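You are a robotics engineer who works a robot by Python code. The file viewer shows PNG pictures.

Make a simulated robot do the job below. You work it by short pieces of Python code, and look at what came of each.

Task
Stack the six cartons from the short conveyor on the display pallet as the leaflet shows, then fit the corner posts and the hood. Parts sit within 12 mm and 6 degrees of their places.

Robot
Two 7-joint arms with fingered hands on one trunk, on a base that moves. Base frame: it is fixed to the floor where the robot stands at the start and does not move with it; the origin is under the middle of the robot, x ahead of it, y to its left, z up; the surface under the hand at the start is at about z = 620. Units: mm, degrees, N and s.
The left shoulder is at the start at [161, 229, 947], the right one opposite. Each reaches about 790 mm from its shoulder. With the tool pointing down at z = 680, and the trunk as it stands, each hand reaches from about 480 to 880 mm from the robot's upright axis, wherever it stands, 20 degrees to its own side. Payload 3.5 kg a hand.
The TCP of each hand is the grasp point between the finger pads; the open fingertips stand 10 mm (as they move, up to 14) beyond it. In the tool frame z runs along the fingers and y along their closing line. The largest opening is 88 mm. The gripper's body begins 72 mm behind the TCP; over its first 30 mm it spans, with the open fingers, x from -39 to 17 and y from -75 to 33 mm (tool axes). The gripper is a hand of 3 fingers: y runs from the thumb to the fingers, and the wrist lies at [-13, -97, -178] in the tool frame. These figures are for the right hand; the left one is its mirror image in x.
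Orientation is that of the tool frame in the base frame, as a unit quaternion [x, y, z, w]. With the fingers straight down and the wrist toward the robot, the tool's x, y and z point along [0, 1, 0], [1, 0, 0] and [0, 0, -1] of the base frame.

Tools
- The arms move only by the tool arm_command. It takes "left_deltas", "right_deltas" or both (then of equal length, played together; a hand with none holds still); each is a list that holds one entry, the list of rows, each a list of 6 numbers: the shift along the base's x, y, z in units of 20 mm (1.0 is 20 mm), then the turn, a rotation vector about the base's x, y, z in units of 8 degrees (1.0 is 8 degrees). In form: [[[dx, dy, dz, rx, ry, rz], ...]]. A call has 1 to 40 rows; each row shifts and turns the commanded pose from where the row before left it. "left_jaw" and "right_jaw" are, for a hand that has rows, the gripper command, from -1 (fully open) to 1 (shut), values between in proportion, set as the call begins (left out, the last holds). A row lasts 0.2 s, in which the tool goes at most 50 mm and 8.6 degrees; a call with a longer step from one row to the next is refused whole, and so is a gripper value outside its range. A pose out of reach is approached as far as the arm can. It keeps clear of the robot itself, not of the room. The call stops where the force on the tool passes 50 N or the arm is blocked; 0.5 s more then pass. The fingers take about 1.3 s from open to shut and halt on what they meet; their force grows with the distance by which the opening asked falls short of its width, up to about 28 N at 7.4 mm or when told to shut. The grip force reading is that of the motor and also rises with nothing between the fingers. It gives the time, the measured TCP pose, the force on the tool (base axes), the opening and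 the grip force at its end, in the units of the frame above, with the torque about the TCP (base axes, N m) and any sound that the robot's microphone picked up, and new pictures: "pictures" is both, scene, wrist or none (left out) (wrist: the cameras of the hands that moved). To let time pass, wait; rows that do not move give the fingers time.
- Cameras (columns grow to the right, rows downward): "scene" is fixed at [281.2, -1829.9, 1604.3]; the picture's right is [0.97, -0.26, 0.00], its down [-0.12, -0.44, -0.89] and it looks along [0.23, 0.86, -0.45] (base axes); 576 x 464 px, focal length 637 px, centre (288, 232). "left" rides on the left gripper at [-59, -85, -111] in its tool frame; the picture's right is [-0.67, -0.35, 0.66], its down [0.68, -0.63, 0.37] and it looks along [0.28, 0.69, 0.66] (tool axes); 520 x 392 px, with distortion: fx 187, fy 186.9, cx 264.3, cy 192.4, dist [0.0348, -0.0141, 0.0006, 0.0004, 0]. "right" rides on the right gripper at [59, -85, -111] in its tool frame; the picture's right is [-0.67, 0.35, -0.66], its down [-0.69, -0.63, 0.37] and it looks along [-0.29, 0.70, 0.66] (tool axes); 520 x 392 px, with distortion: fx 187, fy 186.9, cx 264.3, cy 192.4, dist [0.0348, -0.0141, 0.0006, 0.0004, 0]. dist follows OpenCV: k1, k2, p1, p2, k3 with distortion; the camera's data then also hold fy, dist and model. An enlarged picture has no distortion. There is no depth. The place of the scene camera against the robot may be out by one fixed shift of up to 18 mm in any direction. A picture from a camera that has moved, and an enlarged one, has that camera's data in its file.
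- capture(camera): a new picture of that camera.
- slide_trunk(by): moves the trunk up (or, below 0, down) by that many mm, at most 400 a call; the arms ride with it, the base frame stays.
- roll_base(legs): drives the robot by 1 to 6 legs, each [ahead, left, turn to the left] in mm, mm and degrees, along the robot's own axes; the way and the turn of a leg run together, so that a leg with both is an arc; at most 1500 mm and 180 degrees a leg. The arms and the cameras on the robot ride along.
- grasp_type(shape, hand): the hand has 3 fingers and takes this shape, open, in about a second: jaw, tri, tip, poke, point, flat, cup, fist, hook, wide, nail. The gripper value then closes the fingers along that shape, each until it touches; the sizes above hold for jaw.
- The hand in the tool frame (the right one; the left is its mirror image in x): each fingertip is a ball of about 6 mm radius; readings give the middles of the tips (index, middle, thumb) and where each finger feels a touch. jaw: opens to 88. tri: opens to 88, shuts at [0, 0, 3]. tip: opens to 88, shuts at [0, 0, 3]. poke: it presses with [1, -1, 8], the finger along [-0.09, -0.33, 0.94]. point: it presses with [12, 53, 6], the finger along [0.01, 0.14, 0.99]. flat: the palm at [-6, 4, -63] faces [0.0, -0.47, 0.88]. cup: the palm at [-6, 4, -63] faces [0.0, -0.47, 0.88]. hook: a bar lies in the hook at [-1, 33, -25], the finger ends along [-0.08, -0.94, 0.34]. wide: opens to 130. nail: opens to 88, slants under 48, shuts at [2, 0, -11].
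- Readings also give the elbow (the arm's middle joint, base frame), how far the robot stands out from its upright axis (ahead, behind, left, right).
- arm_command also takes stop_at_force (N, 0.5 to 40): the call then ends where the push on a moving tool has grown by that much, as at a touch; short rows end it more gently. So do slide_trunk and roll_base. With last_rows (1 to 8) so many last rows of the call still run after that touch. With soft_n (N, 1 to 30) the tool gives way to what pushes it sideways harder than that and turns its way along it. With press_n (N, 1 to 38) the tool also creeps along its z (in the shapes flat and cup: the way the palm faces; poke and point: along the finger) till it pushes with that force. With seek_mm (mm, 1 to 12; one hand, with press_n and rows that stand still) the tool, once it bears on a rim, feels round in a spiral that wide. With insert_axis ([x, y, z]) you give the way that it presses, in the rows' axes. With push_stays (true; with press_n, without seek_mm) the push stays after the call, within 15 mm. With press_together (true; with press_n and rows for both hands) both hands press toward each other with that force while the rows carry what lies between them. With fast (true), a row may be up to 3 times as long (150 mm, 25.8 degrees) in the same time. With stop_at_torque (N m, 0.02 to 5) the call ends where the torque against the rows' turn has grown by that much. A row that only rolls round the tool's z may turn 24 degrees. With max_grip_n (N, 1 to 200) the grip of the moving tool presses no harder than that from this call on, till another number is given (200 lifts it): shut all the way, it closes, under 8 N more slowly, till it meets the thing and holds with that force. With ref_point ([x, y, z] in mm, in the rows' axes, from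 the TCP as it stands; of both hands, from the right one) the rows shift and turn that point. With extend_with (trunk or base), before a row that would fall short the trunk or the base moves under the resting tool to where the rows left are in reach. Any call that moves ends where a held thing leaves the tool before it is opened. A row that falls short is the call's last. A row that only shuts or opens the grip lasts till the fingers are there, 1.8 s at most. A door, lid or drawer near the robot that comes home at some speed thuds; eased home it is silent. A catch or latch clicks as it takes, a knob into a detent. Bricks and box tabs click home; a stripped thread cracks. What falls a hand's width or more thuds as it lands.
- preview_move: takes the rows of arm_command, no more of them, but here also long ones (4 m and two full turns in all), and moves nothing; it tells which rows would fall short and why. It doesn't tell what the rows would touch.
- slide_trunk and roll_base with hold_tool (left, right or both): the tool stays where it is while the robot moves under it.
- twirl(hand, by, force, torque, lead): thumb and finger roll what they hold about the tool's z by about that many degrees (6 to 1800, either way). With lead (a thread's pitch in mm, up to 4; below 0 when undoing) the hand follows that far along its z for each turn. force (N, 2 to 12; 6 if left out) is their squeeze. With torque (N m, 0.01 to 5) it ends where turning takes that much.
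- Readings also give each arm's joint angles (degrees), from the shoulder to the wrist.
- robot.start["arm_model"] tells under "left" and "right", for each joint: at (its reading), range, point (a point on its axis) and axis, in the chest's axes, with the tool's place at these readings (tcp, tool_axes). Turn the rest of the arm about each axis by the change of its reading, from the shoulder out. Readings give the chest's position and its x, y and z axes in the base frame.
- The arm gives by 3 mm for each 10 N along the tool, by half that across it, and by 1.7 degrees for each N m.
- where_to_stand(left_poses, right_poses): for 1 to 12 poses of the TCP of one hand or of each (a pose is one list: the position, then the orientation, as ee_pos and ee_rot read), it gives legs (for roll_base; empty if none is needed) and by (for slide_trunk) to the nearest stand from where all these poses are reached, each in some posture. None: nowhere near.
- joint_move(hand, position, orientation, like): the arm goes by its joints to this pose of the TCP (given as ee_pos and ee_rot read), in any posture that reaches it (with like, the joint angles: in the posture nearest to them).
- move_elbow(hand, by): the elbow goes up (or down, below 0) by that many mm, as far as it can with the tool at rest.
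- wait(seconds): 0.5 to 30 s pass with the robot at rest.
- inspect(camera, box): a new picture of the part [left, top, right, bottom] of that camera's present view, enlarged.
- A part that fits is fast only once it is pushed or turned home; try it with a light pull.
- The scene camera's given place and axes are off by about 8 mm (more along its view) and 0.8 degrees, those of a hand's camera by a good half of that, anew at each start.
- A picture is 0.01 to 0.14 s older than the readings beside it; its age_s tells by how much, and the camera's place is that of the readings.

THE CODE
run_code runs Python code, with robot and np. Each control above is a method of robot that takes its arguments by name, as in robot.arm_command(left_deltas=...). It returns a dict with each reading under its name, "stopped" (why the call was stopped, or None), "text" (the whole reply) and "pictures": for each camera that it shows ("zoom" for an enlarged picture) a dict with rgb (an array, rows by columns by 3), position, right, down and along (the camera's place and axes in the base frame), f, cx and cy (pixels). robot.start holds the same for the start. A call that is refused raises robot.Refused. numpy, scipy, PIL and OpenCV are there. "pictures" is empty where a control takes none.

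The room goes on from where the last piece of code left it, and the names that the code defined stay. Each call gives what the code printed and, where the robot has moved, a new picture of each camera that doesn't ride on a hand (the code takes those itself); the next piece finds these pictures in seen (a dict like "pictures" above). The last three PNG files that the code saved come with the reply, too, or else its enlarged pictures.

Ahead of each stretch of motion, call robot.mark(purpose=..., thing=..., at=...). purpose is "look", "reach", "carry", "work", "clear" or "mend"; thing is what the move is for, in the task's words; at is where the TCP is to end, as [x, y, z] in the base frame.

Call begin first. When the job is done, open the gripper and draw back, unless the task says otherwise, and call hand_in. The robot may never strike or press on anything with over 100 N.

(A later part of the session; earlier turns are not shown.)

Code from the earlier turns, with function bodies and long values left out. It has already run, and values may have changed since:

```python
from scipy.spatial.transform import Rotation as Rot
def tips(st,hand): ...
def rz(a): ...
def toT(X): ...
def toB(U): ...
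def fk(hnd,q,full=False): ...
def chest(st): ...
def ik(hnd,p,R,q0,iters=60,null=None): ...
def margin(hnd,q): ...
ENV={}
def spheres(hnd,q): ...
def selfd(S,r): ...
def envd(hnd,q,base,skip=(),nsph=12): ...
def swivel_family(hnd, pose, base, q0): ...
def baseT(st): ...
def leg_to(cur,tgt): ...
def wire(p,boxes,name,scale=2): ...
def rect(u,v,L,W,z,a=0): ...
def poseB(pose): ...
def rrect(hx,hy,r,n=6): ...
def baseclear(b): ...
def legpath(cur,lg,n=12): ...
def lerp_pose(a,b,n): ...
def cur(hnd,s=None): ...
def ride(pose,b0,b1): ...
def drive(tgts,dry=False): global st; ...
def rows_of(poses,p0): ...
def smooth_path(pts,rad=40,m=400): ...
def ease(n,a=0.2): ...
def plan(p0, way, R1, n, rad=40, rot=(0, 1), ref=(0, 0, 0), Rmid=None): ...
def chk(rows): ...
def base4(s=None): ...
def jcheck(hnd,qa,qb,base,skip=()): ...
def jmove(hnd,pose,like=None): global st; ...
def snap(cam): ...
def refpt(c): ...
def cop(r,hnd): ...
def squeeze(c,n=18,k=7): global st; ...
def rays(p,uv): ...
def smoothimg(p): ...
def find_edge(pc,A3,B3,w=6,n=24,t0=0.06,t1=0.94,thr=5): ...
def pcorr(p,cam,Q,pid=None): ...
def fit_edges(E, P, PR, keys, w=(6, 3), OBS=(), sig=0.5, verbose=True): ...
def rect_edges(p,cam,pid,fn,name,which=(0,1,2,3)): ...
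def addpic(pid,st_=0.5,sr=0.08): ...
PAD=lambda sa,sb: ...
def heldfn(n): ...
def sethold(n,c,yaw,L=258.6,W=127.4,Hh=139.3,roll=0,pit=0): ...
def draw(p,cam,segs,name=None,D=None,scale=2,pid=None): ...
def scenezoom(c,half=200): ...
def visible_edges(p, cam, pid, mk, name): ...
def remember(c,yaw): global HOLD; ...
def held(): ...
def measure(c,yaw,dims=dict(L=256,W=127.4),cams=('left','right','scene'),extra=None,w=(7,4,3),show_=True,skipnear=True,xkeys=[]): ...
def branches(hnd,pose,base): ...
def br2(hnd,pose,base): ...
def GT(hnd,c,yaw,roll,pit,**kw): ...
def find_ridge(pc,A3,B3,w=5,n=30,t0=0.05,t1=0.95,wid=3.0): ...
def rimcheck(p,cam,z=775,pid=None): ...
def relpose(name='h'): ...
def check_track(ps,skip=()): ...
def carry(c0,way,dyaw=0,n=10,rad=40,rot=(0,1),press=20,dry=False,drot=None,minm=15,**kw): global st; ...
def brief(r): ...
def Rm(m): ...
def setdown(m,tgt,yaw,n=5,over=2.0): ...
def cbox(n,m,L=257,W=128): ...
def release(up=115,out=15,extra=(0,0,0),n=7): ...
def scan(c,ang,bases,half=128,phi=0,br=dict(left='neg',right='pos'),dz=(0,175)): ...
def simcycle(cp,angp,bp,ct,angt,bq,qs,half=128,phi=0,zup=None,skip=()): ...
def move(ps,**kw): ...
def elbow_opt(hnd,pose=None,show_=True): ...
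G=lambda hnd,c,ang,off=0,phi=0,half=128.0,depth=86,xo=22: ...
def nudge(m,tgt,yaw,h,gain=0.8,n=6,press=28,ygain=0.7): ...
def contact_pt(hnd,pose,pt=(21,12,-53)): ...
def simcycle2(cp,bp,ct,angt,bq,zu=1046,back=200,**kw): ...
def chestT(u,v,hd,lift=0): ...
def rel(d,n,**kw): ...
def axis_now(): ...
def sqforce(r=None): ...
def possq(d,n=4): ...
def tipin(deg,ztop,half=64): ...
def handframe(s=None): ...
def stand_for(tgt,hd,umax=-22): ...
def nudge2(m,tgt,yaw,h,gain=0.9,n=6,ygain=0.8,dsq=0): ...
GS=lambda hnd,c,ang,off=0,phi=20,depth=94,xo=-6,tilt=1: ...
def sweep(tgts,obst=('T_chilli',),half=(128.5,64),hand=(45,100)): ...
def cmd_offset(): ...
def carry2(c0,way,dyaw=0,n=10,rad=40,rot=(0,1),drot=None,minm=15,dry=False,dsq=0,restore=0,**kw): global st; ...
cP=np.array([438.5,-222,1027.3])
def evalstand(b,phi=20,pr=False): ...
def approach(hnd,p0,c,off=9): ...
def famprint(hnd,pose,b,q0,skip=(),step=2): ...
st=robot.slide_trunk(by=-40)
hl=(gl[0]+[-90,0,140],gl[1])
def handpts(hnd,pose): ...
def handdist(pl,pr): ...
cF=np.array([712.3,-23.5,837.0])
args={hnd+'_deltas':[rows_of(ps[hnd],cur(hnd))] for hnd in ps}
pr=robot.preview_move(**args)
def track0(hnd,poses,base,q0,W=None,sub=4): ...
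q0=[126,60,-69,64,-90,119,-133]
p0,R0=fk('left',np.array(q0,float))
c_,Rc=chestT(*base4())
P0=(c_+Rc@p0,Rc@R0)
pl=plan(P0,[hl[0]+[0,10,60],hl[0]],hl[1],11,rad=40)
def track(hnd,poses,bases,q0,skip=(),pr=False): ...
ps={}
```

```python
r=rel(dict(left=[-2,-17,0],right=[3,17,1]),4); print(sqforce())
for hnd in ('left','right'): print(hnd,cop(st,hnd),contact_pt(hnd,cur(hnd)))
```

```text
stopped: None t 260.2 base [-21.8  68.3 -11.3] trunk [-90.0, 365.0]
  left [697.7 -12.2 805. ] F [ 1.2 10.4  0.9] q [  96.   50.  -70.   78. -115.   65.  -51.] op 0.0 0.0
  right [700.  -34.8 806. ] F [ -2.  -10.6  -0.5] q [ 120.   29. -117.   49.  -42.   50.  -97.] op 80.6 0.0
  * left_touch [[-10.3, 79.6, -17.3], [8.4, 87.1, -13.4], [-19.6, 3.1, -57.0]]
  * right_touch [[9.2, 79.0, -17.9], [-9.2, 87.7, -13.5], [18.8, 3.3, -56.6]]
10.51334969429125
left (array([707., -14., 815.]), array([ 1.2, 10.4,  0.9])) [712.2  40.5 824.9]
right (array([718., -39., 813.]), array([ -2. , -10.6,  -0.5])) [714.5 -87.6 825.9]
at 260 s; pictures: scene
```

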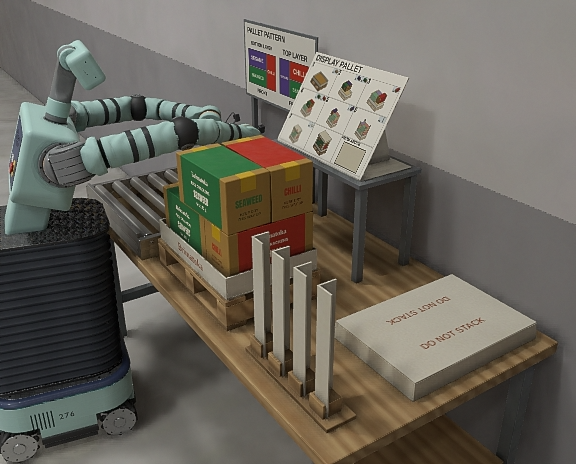

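```python
r=possq(7.5,3)
for hnd in ('left','right'): print(hnd,cop(st,hnd),contact_pt(hnd,cur(hnd)),st.get(hnd+'_touch'))
m=measure(cF,0,cams=('left','right'),show_=False)
c0=np.array([713.5,-23.5,837.])
remember(c0,0)
way=[c0+[-10,0,45],c0+[-120,10,190],[520,-30,1055],[438.5,-110,1055],[438.5,-215,1050]]
carry2(c0,way,0,n=34,rad=50,dry=True)
```

```text
squeeze 25.6 stopped None
left (array([710., -13., 808.]), array([ 0.5, 26.6,  1.3])) [710.9  40.  824.6] [[-9.3, 79.8, -18.1], [10.3, 87.3, -13.3], [-17.6, 2.8, -56.3]]
right (array([715., -34., 815.]), array([ -0.7, -24.6,   0.4])) [713.4 -86.5 826.6] [[9.4, 79.6, -18.5], [-9.9, 88.3, -13.9], [19.1, 3.5, -57.2]]
edges 4 of 6 median |res| 0.1 outliers []
h_u=717.6±1.2 h_v=-22.7±1.2 h_w=837.1±0.6 h_yaw=0.4±0.3 h_roll=-0.6±0.6 h_pit=-0.0±0.2
hold (array([-0.3, -1.4, 11.4]), np.float64(-91.11179395671512))
 track left [ 132.   28.  -68.   95. -122.   94.  -10.] {'err': np.float64(0.1), 'margin': 28, 'self': 73, 'env': (46, 'F0', 8)} (np.float64(17.7), np.float64(0.0))
 track right [ 170.   97. -133.  114.  -67.   74.  -89.] {'err': np.float64(0.9), 'margin': 0, 'self': 91, 'env': (29, 'shelf', 8)} (np.float64(17.7), np.float64(0.0))
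every row is in reach
left fingertips at the last pose, as now bent (base frame): [[478.0, -1.0, 962.0], [464.0, -6.0, 947.0], [487.0, 2.0, 1006.0]]
right fingertips at the last pose, as now bent (base frame): [[519.0, -108.0, 963.0], [504.0, -113.0, 948.0], [528.0, -105.0, 1007.0]]
at 261 s; pictures: scene
```

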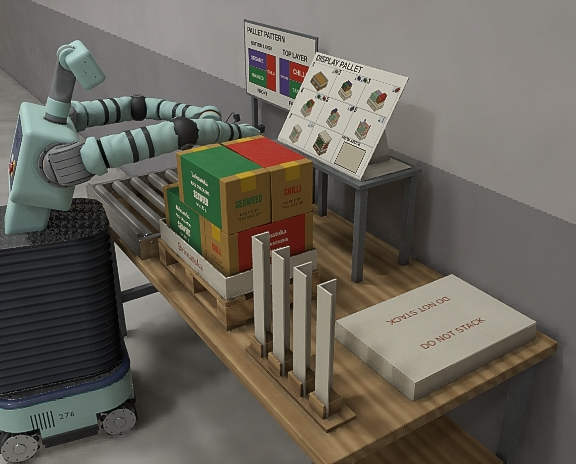

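```python
ENV.pop('F0',None)
def simcarry(c0,way,n=34,rad=50,hnd='right',pr=False,R1=np.eye(3),Rmid=None):
    path=plan((c0,np.eye(3)),way,R1,n,rad=rad,Rmid=Rmid); p,R=cur(hnd)
    return track(hnd,[(c+Q@(p-c0),Q@R) for c,Q in path],[base4()]*n,st[hnd+'_joint angles'],pr=pr)
print(simcarry(c0,way,n=20,pr=True))
for w in ([c0+[-10,0,45],[600,-23,1055],[560,-120,1060],[438.5,-215,1050]],
          [c0+[-10,0,45],[500,0,900],[450,0,1000],[438.5,-60,1055],[438.5,-215,1050]],
          [c0+[-10,0,45],[500,-40,900],[438.5,-60,1055],[438.5,-215,1050]],
          [c0+[-10,0,45],[690,0,1050],[560,-200,1060],[438.5,-215,1050]]):
    q,info=simcarry(c0,w); print(q.round(0),info)
```

```text
[ 120.   28. -117.   47.  -42.   52.  -97.] 0 92 (36, 'T_seaweed', 3) (29, 'shelf', 8)
[ 123.   30. -117.   51.  -42.   51.  -96.] 0 91 (35, 'T_seaweed', 3) (34, 'shelf', 8)
[ 126.   32. -118.   55.  -42.   51.  -93.] 0 91 (38, 'T_seaweed', 3) (38, 'T_seaweed', 3)
[ 130.   36. -119.   62.  -43.   50.  -90.] 0 91 (47, 'T_seaweed', 2) (47, 'T_seaweed', 2)
[ 135.   39. -120.   69.  -43.   49.  -87.] 0 92 (57, 'T_seaweed', 2) (57, 'T_seaweed', 2)
[ 139.   42. -121.   74.  -43.   48.  -84.] 0 94 (70, 'T_seaweed', 2) (70, 'T_seaweed', 2)
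[ 143.   44. -121.   79.  -43.   49.  -81.] 0 96 (85, 'T_seaweed', 2) (85, 'T_seaweed', 2)
[ 148.   47. -122.   84.  -44.   49.  -79.] 0 99 (100, 'T_seaweed', 2) (100, 'T_seaweed', 2)
[ 152.   50. -123.   89.  -44.   50.  -77.] 0 103 (116, 'T_seaweed', 2) (116, 'T_seaweed', 2)
[ 156.   53. -124.   94.  -44.   50.  -75.] 0 109 (132, 'T_seaweed', 2) (132, 'T_seaweed', 2)
[ 160.   57. -125.  101.  -45.   49.  -73.] 0 117 (144, 'T_seaweed', 1) (144, 'T_seaweed', 1)
[ 164.   62. -127.  107.  -47.   49.  -71.] 0 126 (145, 'T_seaweed', 5) (145, 'T_seaweed', 5)
[ 168.   67. -130.  112.  -48.   50.  -71.] 0 136 (139, 'T_seaweed', 5) (139, 'T_seaweed', 5)
[ 170.   73. -131.  116.  -52.   52.  -71.] 1 146 (130, 'T_seaweed', 5) (130, 'T_seaweed', 5)
[ 170.   81. -130.  119.  -58.   57.  -72.] 1 157 (117, 'T_seaweed', 6) (113, 'T_seaweed', 8)
[ 170.   87. -130.  120.  -62.   62.  -75.] 0 166 (106, 'T_seaweed', 6) (93, 'T_seaweed', 8)
[ 170.   91. -131.  118.  -64.   67.  -80.] 0 172 (99, 'T_seaweed', 6) (75, 'T_seaweed', 8)
[ 170.   94. -132.  116.  -66.   71.  -85.] 0 176 (96, 'T_seaweed', 6) (65, 'T_seaweed', 8)
[ 170.   96. -133.  115.  -67.   73.  -88.] 0 178 (94, 'T_seaweed', 6) (60, 'T_seaweed', 8)
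[ 170.   97. -133.  114.  -67.   74.  -89.] 0 179 (93, 'T_seaweed', 6) (59, 'T_seaweed', 8)
(array([ 170. ,   97. , -132.8,  114. ,  -67.4,   74.1,  -89.5]), {'err': np.float64(1.5), 'margin': 0, 'self': 91, 'env': (29, 'shelf', 8)})
[ 170.   97. -133.  114.  -67.   74.  -89.] {'err': np.float64(0.3), 'margin': 0, 'self': 90, 'env': (29, 'shelf', 8)}
[ 170.   97. -133.  114.  -67.   74.  -89.] {'err': np.float64(5.0), 'margin': 0, 'self': 91, 'env': (29, 'shelf', 8)}
[ 170.   97. -133.  114.  -67.   74.  -89.] {'err': np.float64(2.5), 'margin': 0, 'self': 92, 'env': (29, 'shelf', 8)}
[ 170.   97. -133.  114.  -67.   74.  -89.] {'err': np.float64(0.3), 'margin': 0, 'self': 77, 'env': (29, 'shelf', 8)}
at 261 s; pictures: none, as the robot has not moved
```

```python
fam=swivel_family('right',cur('right'),base4(),st['right_joint angles'])
c_,Rc=chestT(*base4())
w=[c0+[-5,0,35],c0+[-20,45,190],[560,10,1058],[470,-90,1058],[438.5,-215,1050]]
for q0 in fam:
    if not -120<q0[2]<-85: continue
    path=plan((c0,np.eye(3)),w,np.eye(3),34,rad=50); p,R=cur('right')
    q,info=track('right',[(c+Q@(p-c0),Q@R) for c,Q in path],[base4()]*34,q0)
    print(q0.round(0),(c_+Rc@fk('right',q0,True)[2][3]).round(0),envd('right',q0,base4(),(),8),'->',q.round(0),info)
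```

```text
[ 119.   27. -116.   46.  -42.   52.  -98.] [ 365. -230. 1040.] (34, 'shelf', 7) -> [ 170.   97. -133.  114.  -67.   74.  -89.] {'err': np.float64(0.6), 'margin': 0, 'self': 74, 'env': (28, 'shelf', 8)}
[ 118.   28. -112.   46.  -48.   53.  -96.] [ 365. -234. 1034.] (32, 'T_seaweed', 3) -> [ 170.   97. -133.  114.  -67.   74.  -89.] {'err': np.float64(0.1), 'margin': 0, 'self': 76, 'env': (28, 'shelf', 8)}
[ 116.   29. -107.   46.  -54.   54.  -94.] [ 365. -239. 1028.] (27, 'T_seaweed', 3) -> [ 162.   98. -123.  114.  -70.   76.  -88.] {'err': np.float64(0.1), 'margin': 8, 'self': 79, 'env': (25, 'T_seaweed', 3)}
[ 114.   29. -103.   46.  -60.   56.  -93.] [ 364. -242. 1022.] (24, 'T_seaweed', 3) -> [ 154.   99. -114.  115.  -72.   78.  -88.] {'err': np.float64(0.1), 'margin': 16, 'self': 81, 'env': (20, 'T_seaweed', 3)}
[113.  29. -98.  46. -66.  57. -92.] [ 364. -246. 1015.] (20, 'T_seaweed', 3) -> [ 147.  100. -105.  115.  -73.   80.  -87.] {'err': np.float64(0.1), 'margin': 23, 'self': 83, 'env': (15, 'T_seaweed', 3)}
[111.  30. -93.  46. -72.  59. -91.] [ 364. -248. 1008.] (18, 'T_seaweed', 3) -> [139. 100. -97. 115. -75.  81. -87.] {'err': np.float64(0.1), 'margin': 27, 'self': 85, 'env': (11, 'T_seaweed', 3)}
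[109.  30. -89.  46. -77.  61. -90.] [ 363. -251. 1001.] (15, 'T_seaweed', 3) -> [132. 100. -89. 115. -76.  82. -86.] {'err': np.float64(0.1), 'margin': 27, 'self': 86, 'env': (9, 'T_seaweed', 3)}
at 261 s; pictures: none, as the robot has not moved
```

```python
print(toT(st['right_elbow']),(c_+Rc@fk('right',np.array(st['right_joint angles']),True)[2][3]),toT(st['chest position']),c_)
robot.mark(purpose='carry',thing='sesame carton to the top layer, left',at=toB(GS('right',cP,90)[0]).tolist())
st=robot.move_elbow(hand='right',by=-18); brief(st)
print(toT(st['right_elbow']),sqforce(),cmd_offset())
q,info=simcarry(c0,w); print(q.round(0),info)
```

```text
[ 361.2 -238.7 1046.2] [ 363.1 -233.3 1047.7] [ 56.4  50.7 994.4] [ 55.1  52.9 994.9]
stopped: None t 262.2 base [-21.8  68.3 -11.3] trunk [-90.0, 365.0]
  left [697.1 -12.6 804. ] F [-1.3 26.1 -0.2] q [  96.   49.  -70.   77. -116.   65.  -49.] op 80.4 0.1
  right [699.4 -34.  806.6] F [ -0.3 -24.3   0.3] q [ 117.   29. -109.   48.  -53.   53.  -93.] op 80.5 0.1
  * left_touch [[-9.6, 78.5, -17.6], [8.9, 87.6, -13.3], [-20.2, 3.2, -56.6]]
  * right_touch [[10.1, 79.3, -17.6], [-8.7, 87.2, -12.4], [19.3, 3.6, -56.7]]
[ 364.  -241.8 1034.9] 25.214168236048693 {'left': array([  0.2, -11.8,   0.3]), 'right': array([ 0.3, 11.4, -1.9])}
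[ 164.   98. -125.  114.  -69.   76.  -89.] {'err': np.float64(0.1), 'margin': 6, 'self': 78, 'env': (27, 'T_seaweed', 3)}
at 262 s; pictures: scene
```

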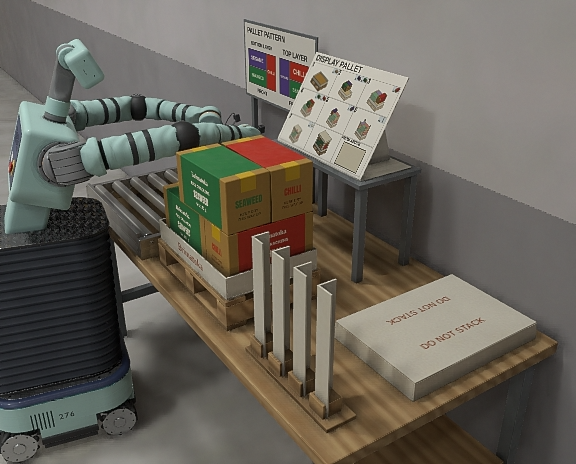

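```python
w1=[c0+[-5,0,35],c0+[-25,35,175],[570,0,1058],[500,-60,1058]]
r=carry2(c0,w1,0,n=30,rad=50,dsq=1.8,minm=5)
c,yaw=held(); print(c,yaw)
m=measure(c,yaw)
for hnd in ('left','right'): print(hnd,cop(st,hnd),st.get(hnd+'_touch'))
```

```text
track left [ 123.   57.  -63.  114. -115.   94.  -21.] {'err': np.float64(0.0), 'margin': 30, 'self': 130, 'env': (175, 'conv', 8)} (np.float64(15.1), np.float64(0.0))
 track right [ 158.   69. -117.  109.  -59.   57.  -67.] {'err': np.float64(0.1), 'margin': 12, 'self': 83, 'env': (27, 'T_seaweed', 3)} (np.float64(15.1), np.float64(0.0))
stopped: None t 269.0 base [-21.8  68.3 -11.3] trunk [-90.0, 365.0]
  left [ 483.4  -50.6 1025.3] F [ 0.2 35.5 -6.3] q [ 123.   58.  -63.  114. -114.   94.  -21.] op 0.2 0.1
  right [ 486.7  -69.4 1025.7] F [ -0.3 -36.6  -3.1] q [ 153.   71. -110.  110.  -65.   59.  -62.] op 0.0 0.1
  * left_touch [[-10.1, 79.6, -18.2], [9.1, 88.1, -13.7], [-20.3, 3.4, -58.1]]
  * right_touch [[8.9, 80.1, -18.3], [-9.9, 88.3, -14.4], [19.3, 4.0, -57.6]]
  squeeze 36.1
[ 500.   -60.3 1056.8] 0.4617950960857513
edges 12 of 15 median |res| 0.5 outliers []
h_u=501.2±0.5 h_v=-61.5±0.9 h_w=1055.8±0.4 h_yaw=-0.3±0.2 h_roll=0.1±0.2 h_pit=0.5±0.1
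left (array([ 498.,  -50., 1027.]), array([ 0.2, 35.5, -6.3])) [[-10.1, 79.6, -18.2], [9.1, 88.1, -13.7], [-20.3, 3.4, -58.1]]
right (array([ 500.,  -70., 1026.]), array([ -0.3, -36.6,  -3.1])) [[8.9, 80.1, -18.3], [-9.9, 88.3, -14.4], [19.3, 4.0, -57.6]]
at 269 s; pictures: scene, a.png, b.png, c.png
```

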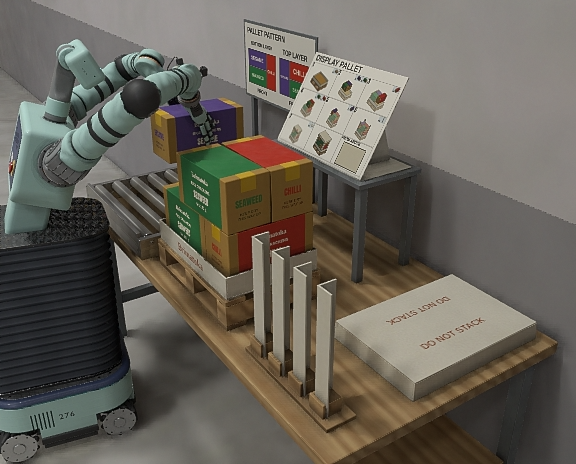

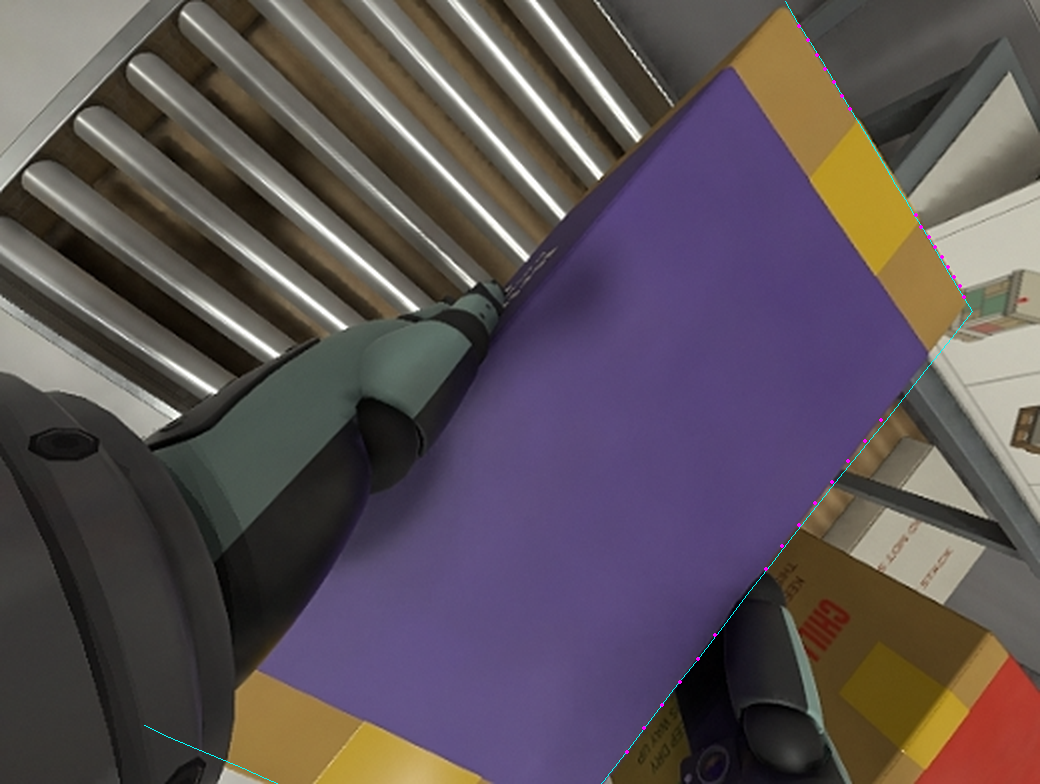

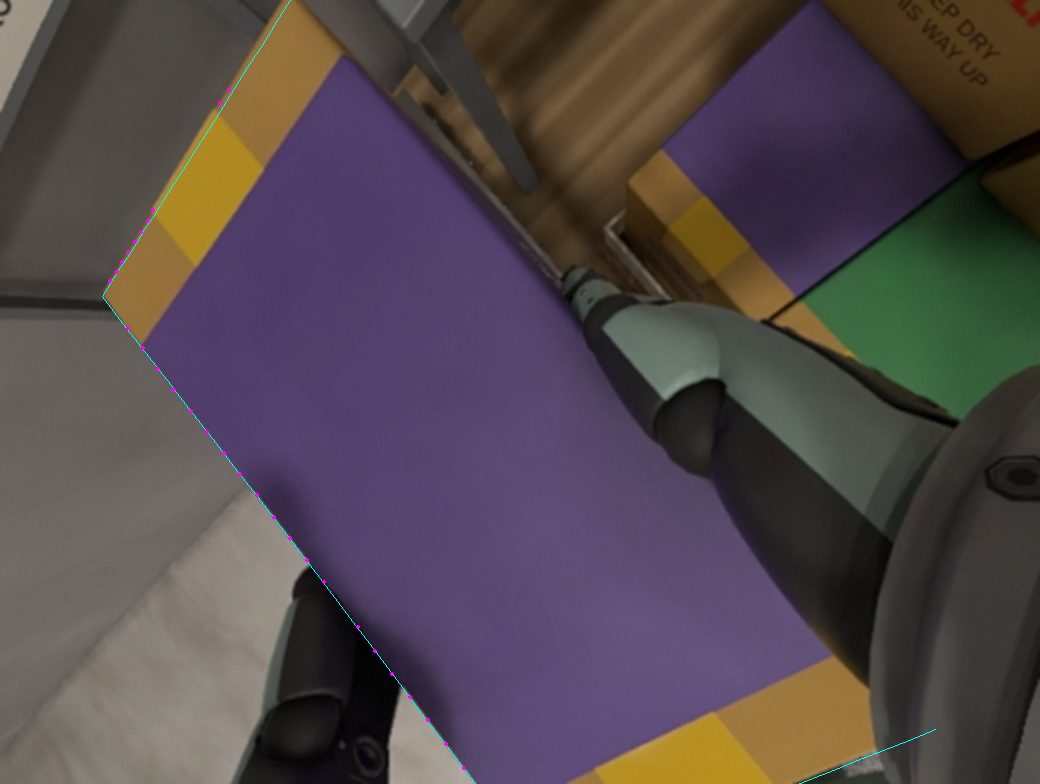

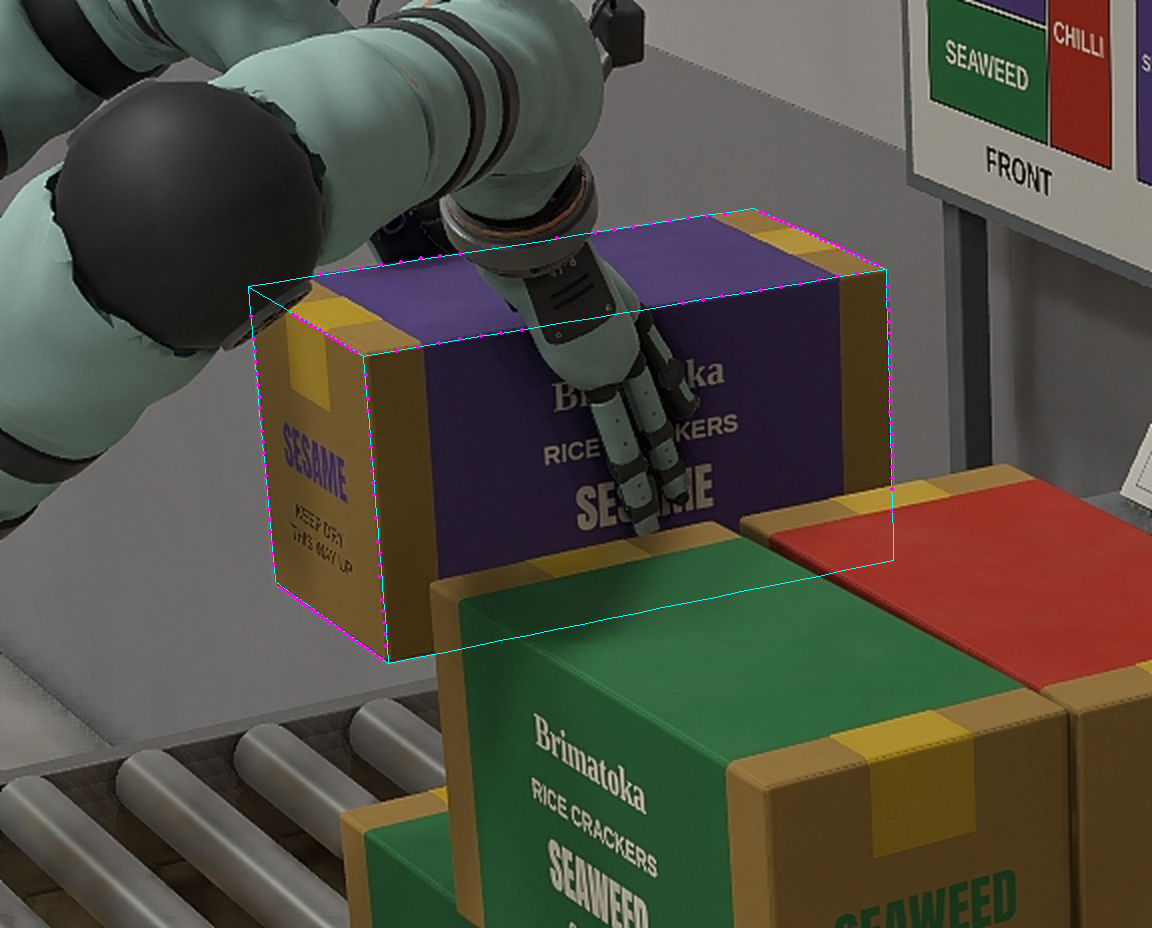

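```python
remember(m[0],m[1])
tg=np.array([439,-217,1034.])
rv=Rot.from_matrix(rz(0)@Rm(m).T).as_rotvec()*0.8
r=carry2(m[0],[[455,-120,1056],[440,-205,1048],tg],drot=Rot.from_rotvec(rv).as_matrix(),n=15,rad=30,dsq=-2,minm=5)
c,yaw=held(); print(c,yaw)
m=measure(c,yaw)
```

```text
hold (array([-1.6, -2.5, 10.4]), np.float64(-91.90755309333994))
 track left [ 131.   27.  -69.   96. -123.   93.   -8.] {'err': np.float64(0.0), 'margin': 31, 'self': 73, 'env': (180, 'T_seaweed', 8)} (np.float64(13.7), np.float64(0.0))
 track right [ 155.  100. -117.  116.  -72.   75.  -87.] {'err': np.float64(0.0), 'margin': 14, 'self': 140, 'env': (43, 'T_seaweed', 8)} (np.float64(14.0), np.float64(0.0))
stopped: None t 272.5 base [-21.8  68.3 -11.3] trunk [-90.0, 365.0]
  left [ 421.8 -207.1 1002.1] F [-0.4 32.2 -2.9] q [ 131.   28.  -69.   97. -122.   93.   -8.] op 80.5 0.0
  right [ 425.2 -226.8 1004.5] F [  0.6 -32.   -5.5] q [ 148.  101. -109.  118.  -74.   77.  -85.] op 80.4 0.0
  * left_touch [[-9.7, 79.0, -17.7], [9.1, 87.5, -13.3], [-19.7, 3.3, -57.9]]
  * right_touch [[10.2, 79.1, -16.8], [-9.5, 86.7, -13.3], [19.4, 4.7, -57.1]]
  squeeze 32.1
[ 439.6 -218.5 1034. ] -0.21754901497737933
edges 11 of 15 median |res| 0.55 outliers []
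h_u=438.3±0.5 h_v=-218.6±1.0 h_w=1035.0±0.4 h_yaw=0.6±0.2 h_roll=-0.1±0.2 h_pit=-0.1±0.1
at 272 s; pictures: scene, a.png, b.png, c.png
```

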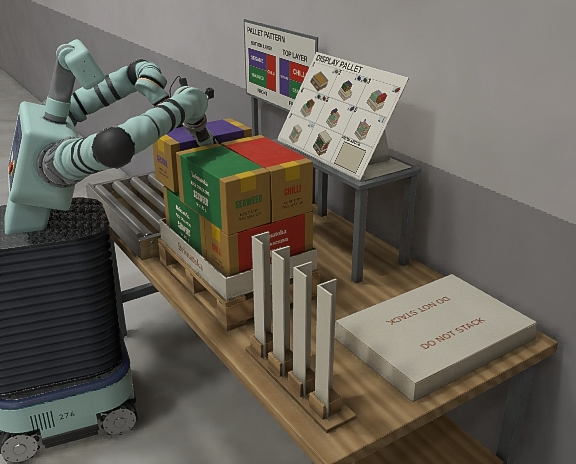

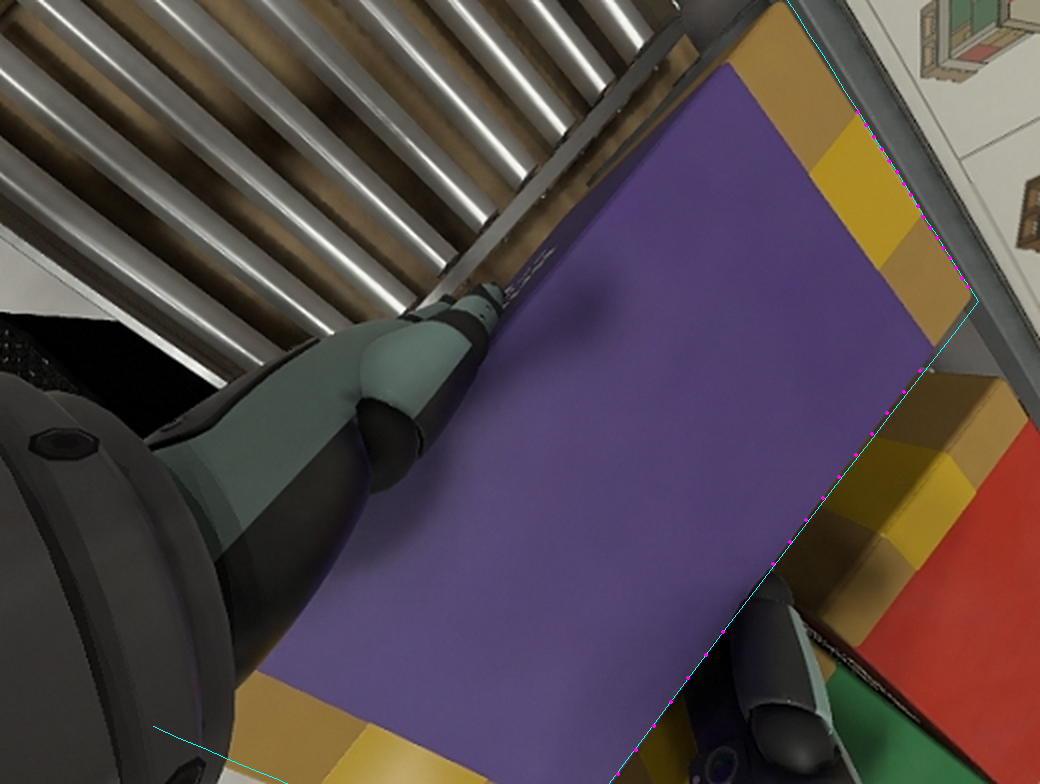

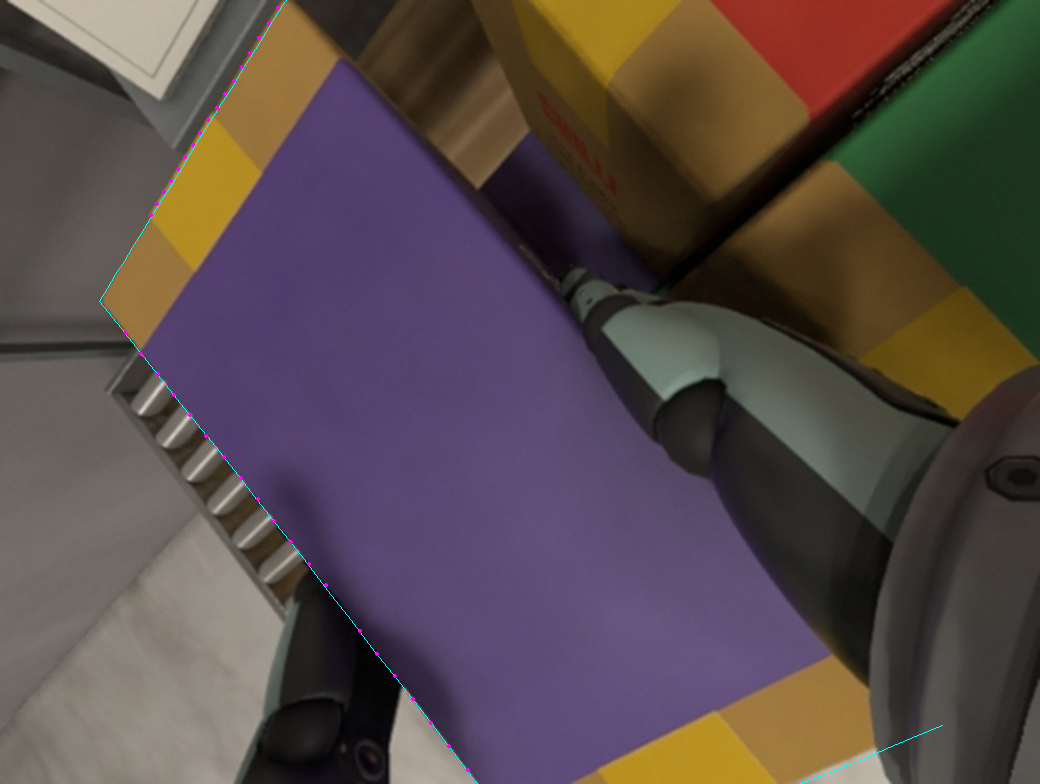

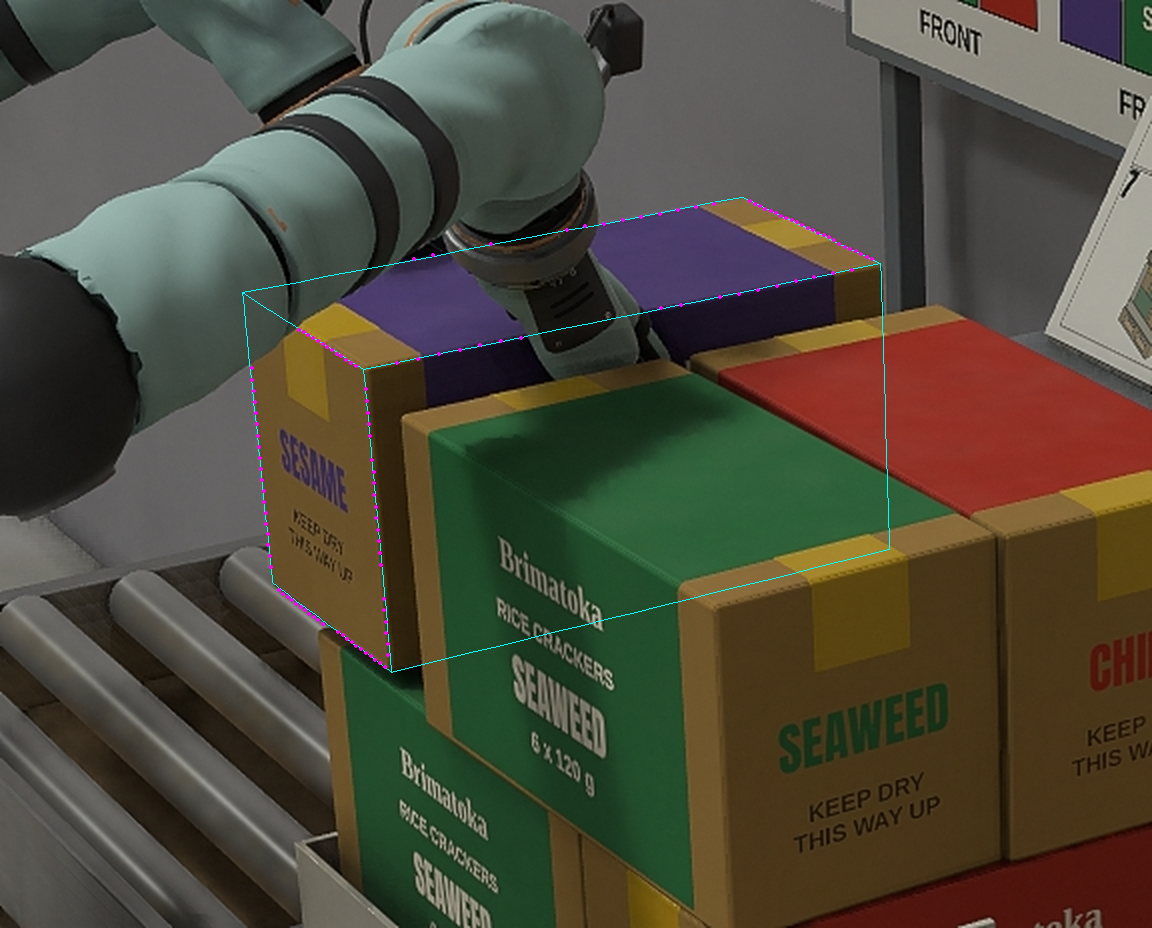

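```python
remember(m[0],m[1])
r=carry2(m[0],[m[0]+[0.3,0,-9.5]],-0.5,n=4,rad=3,dsq=-3,minm=5)
c,yaw=held(); print(c,yaw,cmd_offset())
m=measure(c,yaw,show_=False)
```

```text
hold (array([-1.6, -1.2, 11.4]), np.float64(-91.04120772397818))
 track left [ 130.   27.  -70.   96. -123.   92.   -8.] {'err': np.float64(0.0), 'margin': 39, 'self': 73, 'env': (175, 'T_seaweed', 8)} (np.float64(2.9), np.float64(0.1))
 track right [ 147.  101. -110.  117.  -74.   74.  -85.] {'err': np.float64(0.0), 'margin': 22, 'self': 184, 'env': (35, 'T_seaweed', 8)} (np.float64(2.8), np.float64(0.1))
stopped: None t 273.8 base [-21.8  68.3 -11.3] trunk [-90.0, 365.0]
  left [ 419.2 -205.2  995.5] F [-1.5 23.2 -1.4] q [ 130.   28.  -70.   98. -123.   92.   -8.] op 0.2 0.0
  right [ 423.8 -227.6  994.9] F [  0.9 -22.7   3.5] q [ 147.  101. -109.  119.  -75.   75.  -84.] op 80.4 0.2
  * left_touch [[-10.2, 78.0, -17.0], [8.7, 87.3, -12.8], [-20.3, 3.4, -57.3]]
  * right_touch [[9.7, 78.7, -15.9], [-9.0, 86.2, -11.9], [19.7, 3.4, -56.7]]
  squeeze 23.0
[ 436.5 -217.9 1027.3] 0.8675727569751075 {'left': array([ 2.7, -8.4, -2.2]), 'right': array([ 1. , 10.4, -0.6])}
edges 12 of 15 median |res| 0.58 outliers []
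h_u=437.5±0.5 h_v=-217.0±0.9 h_w=1027.5±0.4 h_yaw=0.7±0.2 h_roll=-0.3±0.2 h_pit=-0.4±0.1
at 274 s; pictures: scene, 533_zoom.png
```

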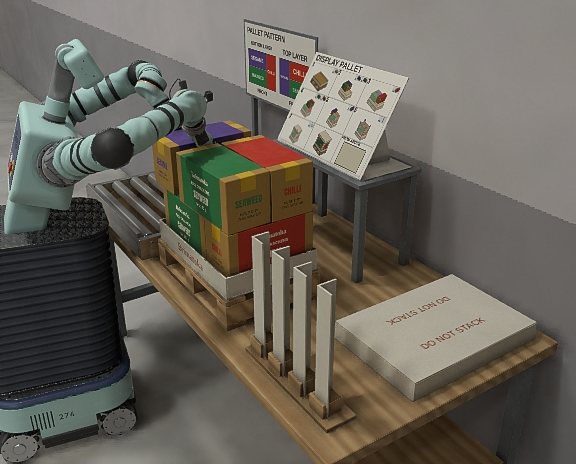

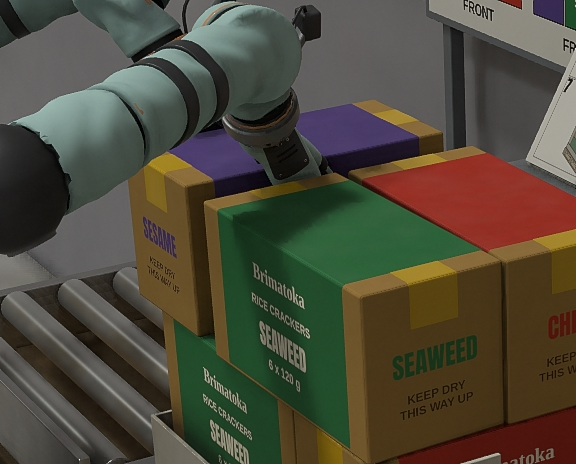

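```python
pl,Rl=cur('left'); pr_,Rr=cur('right')
L_=[(pl+d,Rl) for d in np.array([[0,7,0],[0,14,0],[0,17,0],[0,18,0],[0,18,0],[0,18,-4],[0,18,-10],[0,18,-15],[0,18,-16],[0,18,-16]],float)]
R_=[(pr_+d,Rr) for d in np.array([[0,-7,0],[0,-13,1],[0,-15,6],[0,-17,20],[0,-21,42],[0,-25,68],[0,-27,94],[0,-29,118],[0,-36,134],[0,-45,140]],float)]
ps=dict(left=L_,right=R_); check_track(ps)
robot.mark(purpose='clear',thing='sesame carton on the top layer',at=toB(R_[-1][0]).tolist())
r=move(ps)
m=measure(m[0],m[1])
for hnd in ('left','right'): print(hnd,toT(tips(st,hnd)).round(1).tolist(),contact_pt(hnd,cur(hnd)))
```

```text
track left [ 128.   30.  -70.  102. -124.   92.   -5.] {'err': np.float64(0.0), 'margin': 40, 'self': 76, 'env': (184, 'B_seaweed', 8)}
 track right [ 158.   95. -104.   93.  -78.  106. -104.] {'err': np.float64(0.2), 'margin': 12, 'self': 176, 'env': (35, 'T_seaweed', 8)}
stopped: None t 277.0 base [-21.8  68.3 -11.3] trunk [-90.0, 365.0]
  left [ 420.6 -194.8  977.6] F [ 0.1 -0.8  0.6] q [ 128.   31.  -70.  103. -125.   90.   -6.] op 0.2 0.1
  right [ 423.6 -266.6 1134.8] F [-0.  -0.6 -0.1] q [ 152.   95.  -96.   94.  -79.  106. -102.] op 0.0 0.0
   err left [ 1.4 -7.7 -1.9] [-0.7 -0.5 -1.4]
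   err right [-0.2  6.  -0.1] [1.  0.1 0.9]
edges 13 of 15 median |res| 0.63 outliers []
h_u=437.6±0.5 h_v=-216.8±1.1 h_w=1027.3±0.4 h_yaw=0.9±0.2 h_roll=0.0±0.2 h_pit=-0.3±0.1
left [[452.5, -138.5, 922.6], [438.3, -138.2, 906.7], [460.8, -138.0, 967.5]] [ 435.6 -142.3  997.6]
right [[455.1, -324.0, 1079.3], [439.8, -321.9, 1064.7], [463.3, -324.3, 1124.5]] [ 438.1 -319.4 1154.8]
at 277 s; pictures: scene, a.png, b.png, c.png
```

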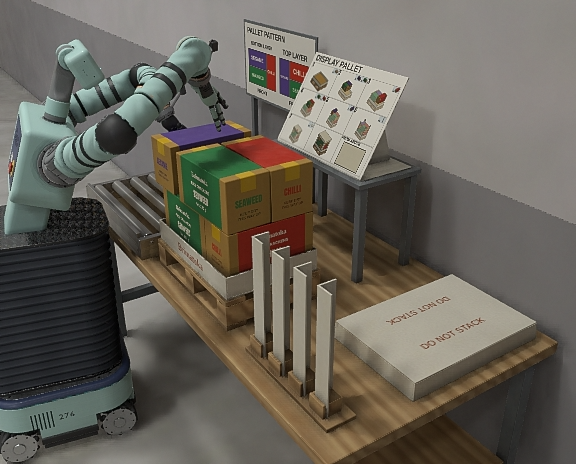

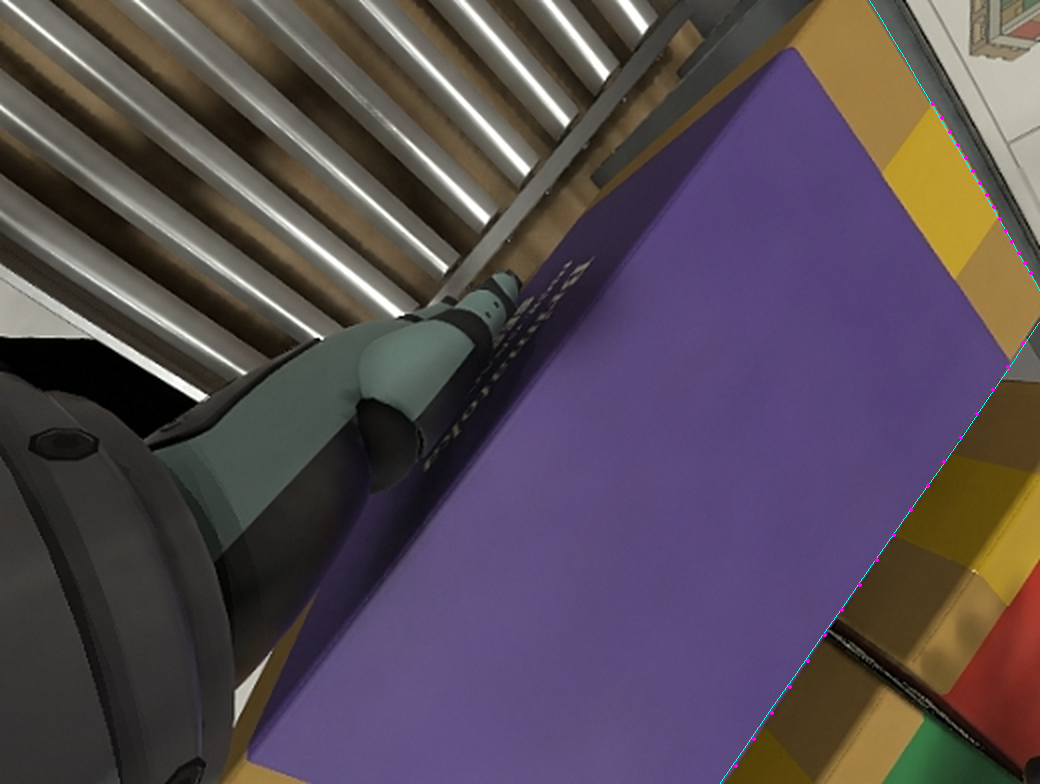

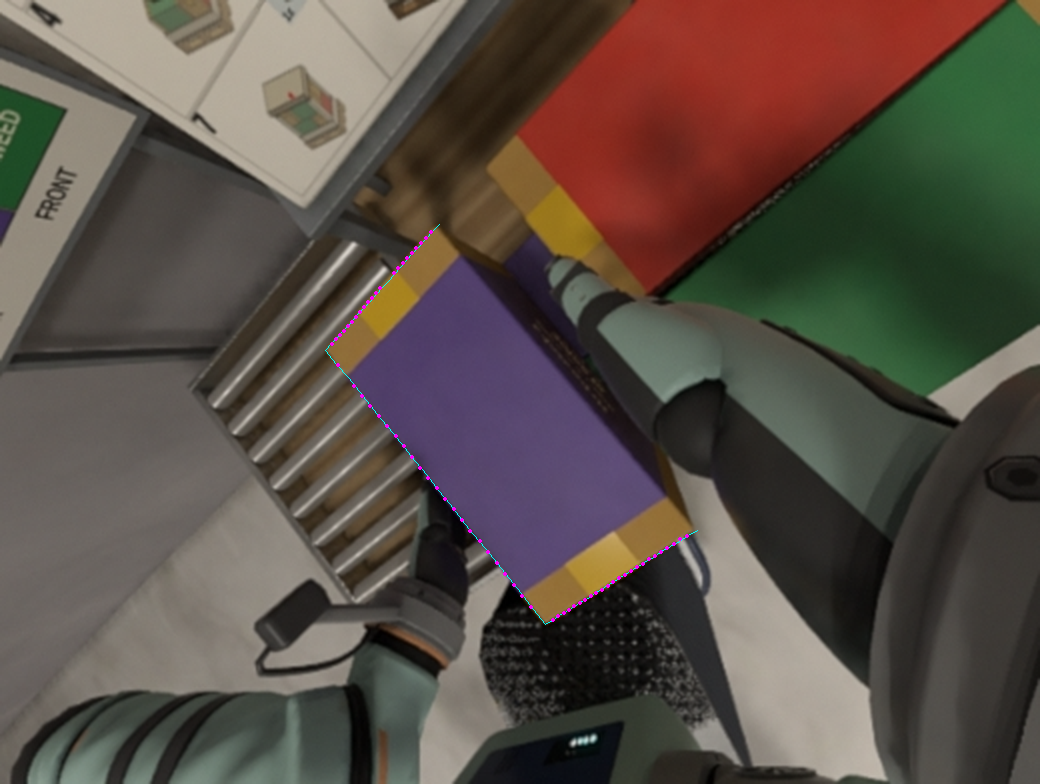

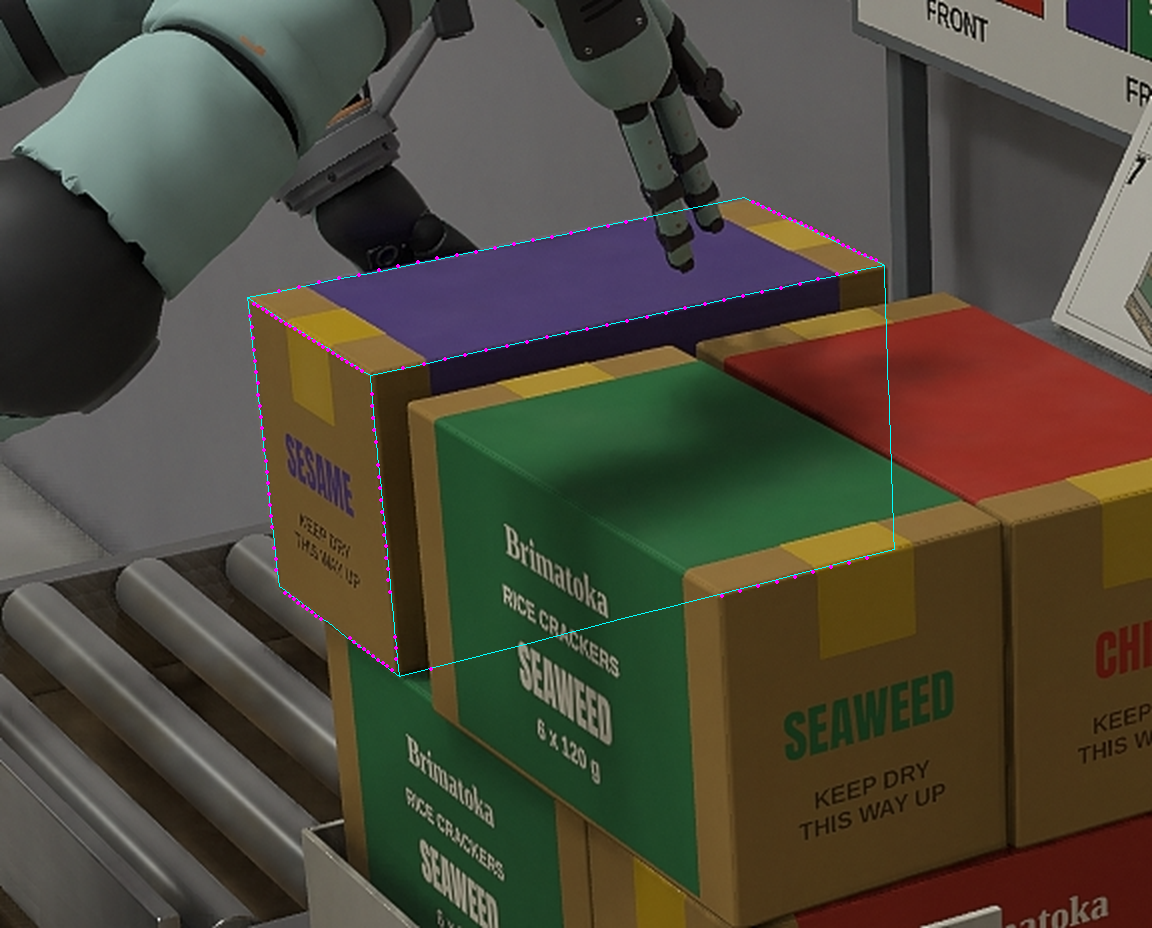

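```python
robot.mark(purpose='work',thing='sesame carton, push home on the top layer',at=toB(cur('left')[0]+[-3,-52,0]).tolist())
p,R=cur('left')
ps={'left':plan((p,R),[p+[-4,-7,0],p+[-4,-37,0]],R,9,rad=3)}
r=move(ps)
m=measure(m[0]+[0,-26,0],m[1],w=(9,4,3))
```

```text
stopped: None t 279.2 base [-21.8  68.3 -11.3] trunk [-90.0, 365.0]
  left [ 416.1 -229.9  977.8] F [ 0.9  2.6 -0.2] q [ 130.   24.  -71.   95. -125.   90.   -7.] op 0.2 0.1
  right [ 423.2 -266.5 1134.9] F [ 0.3 -0.   0.8] q [ 152.   95.  -96.   94.  -79.  107. -102.] op 0.0 0.1
  * left_touch [[-9.5, 78.9, -16.1], None, [-23.6, 23.1, -49.9]]
   err left [-0.5  1.9  0.2] [0.1 0.1 0.2]
edges 12 of 15 median |res| 0.38 outliers []
h_u=436.2±0.4 h_v=-244.7±0.8 h_w=1027.7±0.4 h_yaw=2.5±0.3 h_roll=0.2±0.3 h_pit=-0.5±0.2
at 279 s; pictures: scene, a.png, b.png, c.png
```

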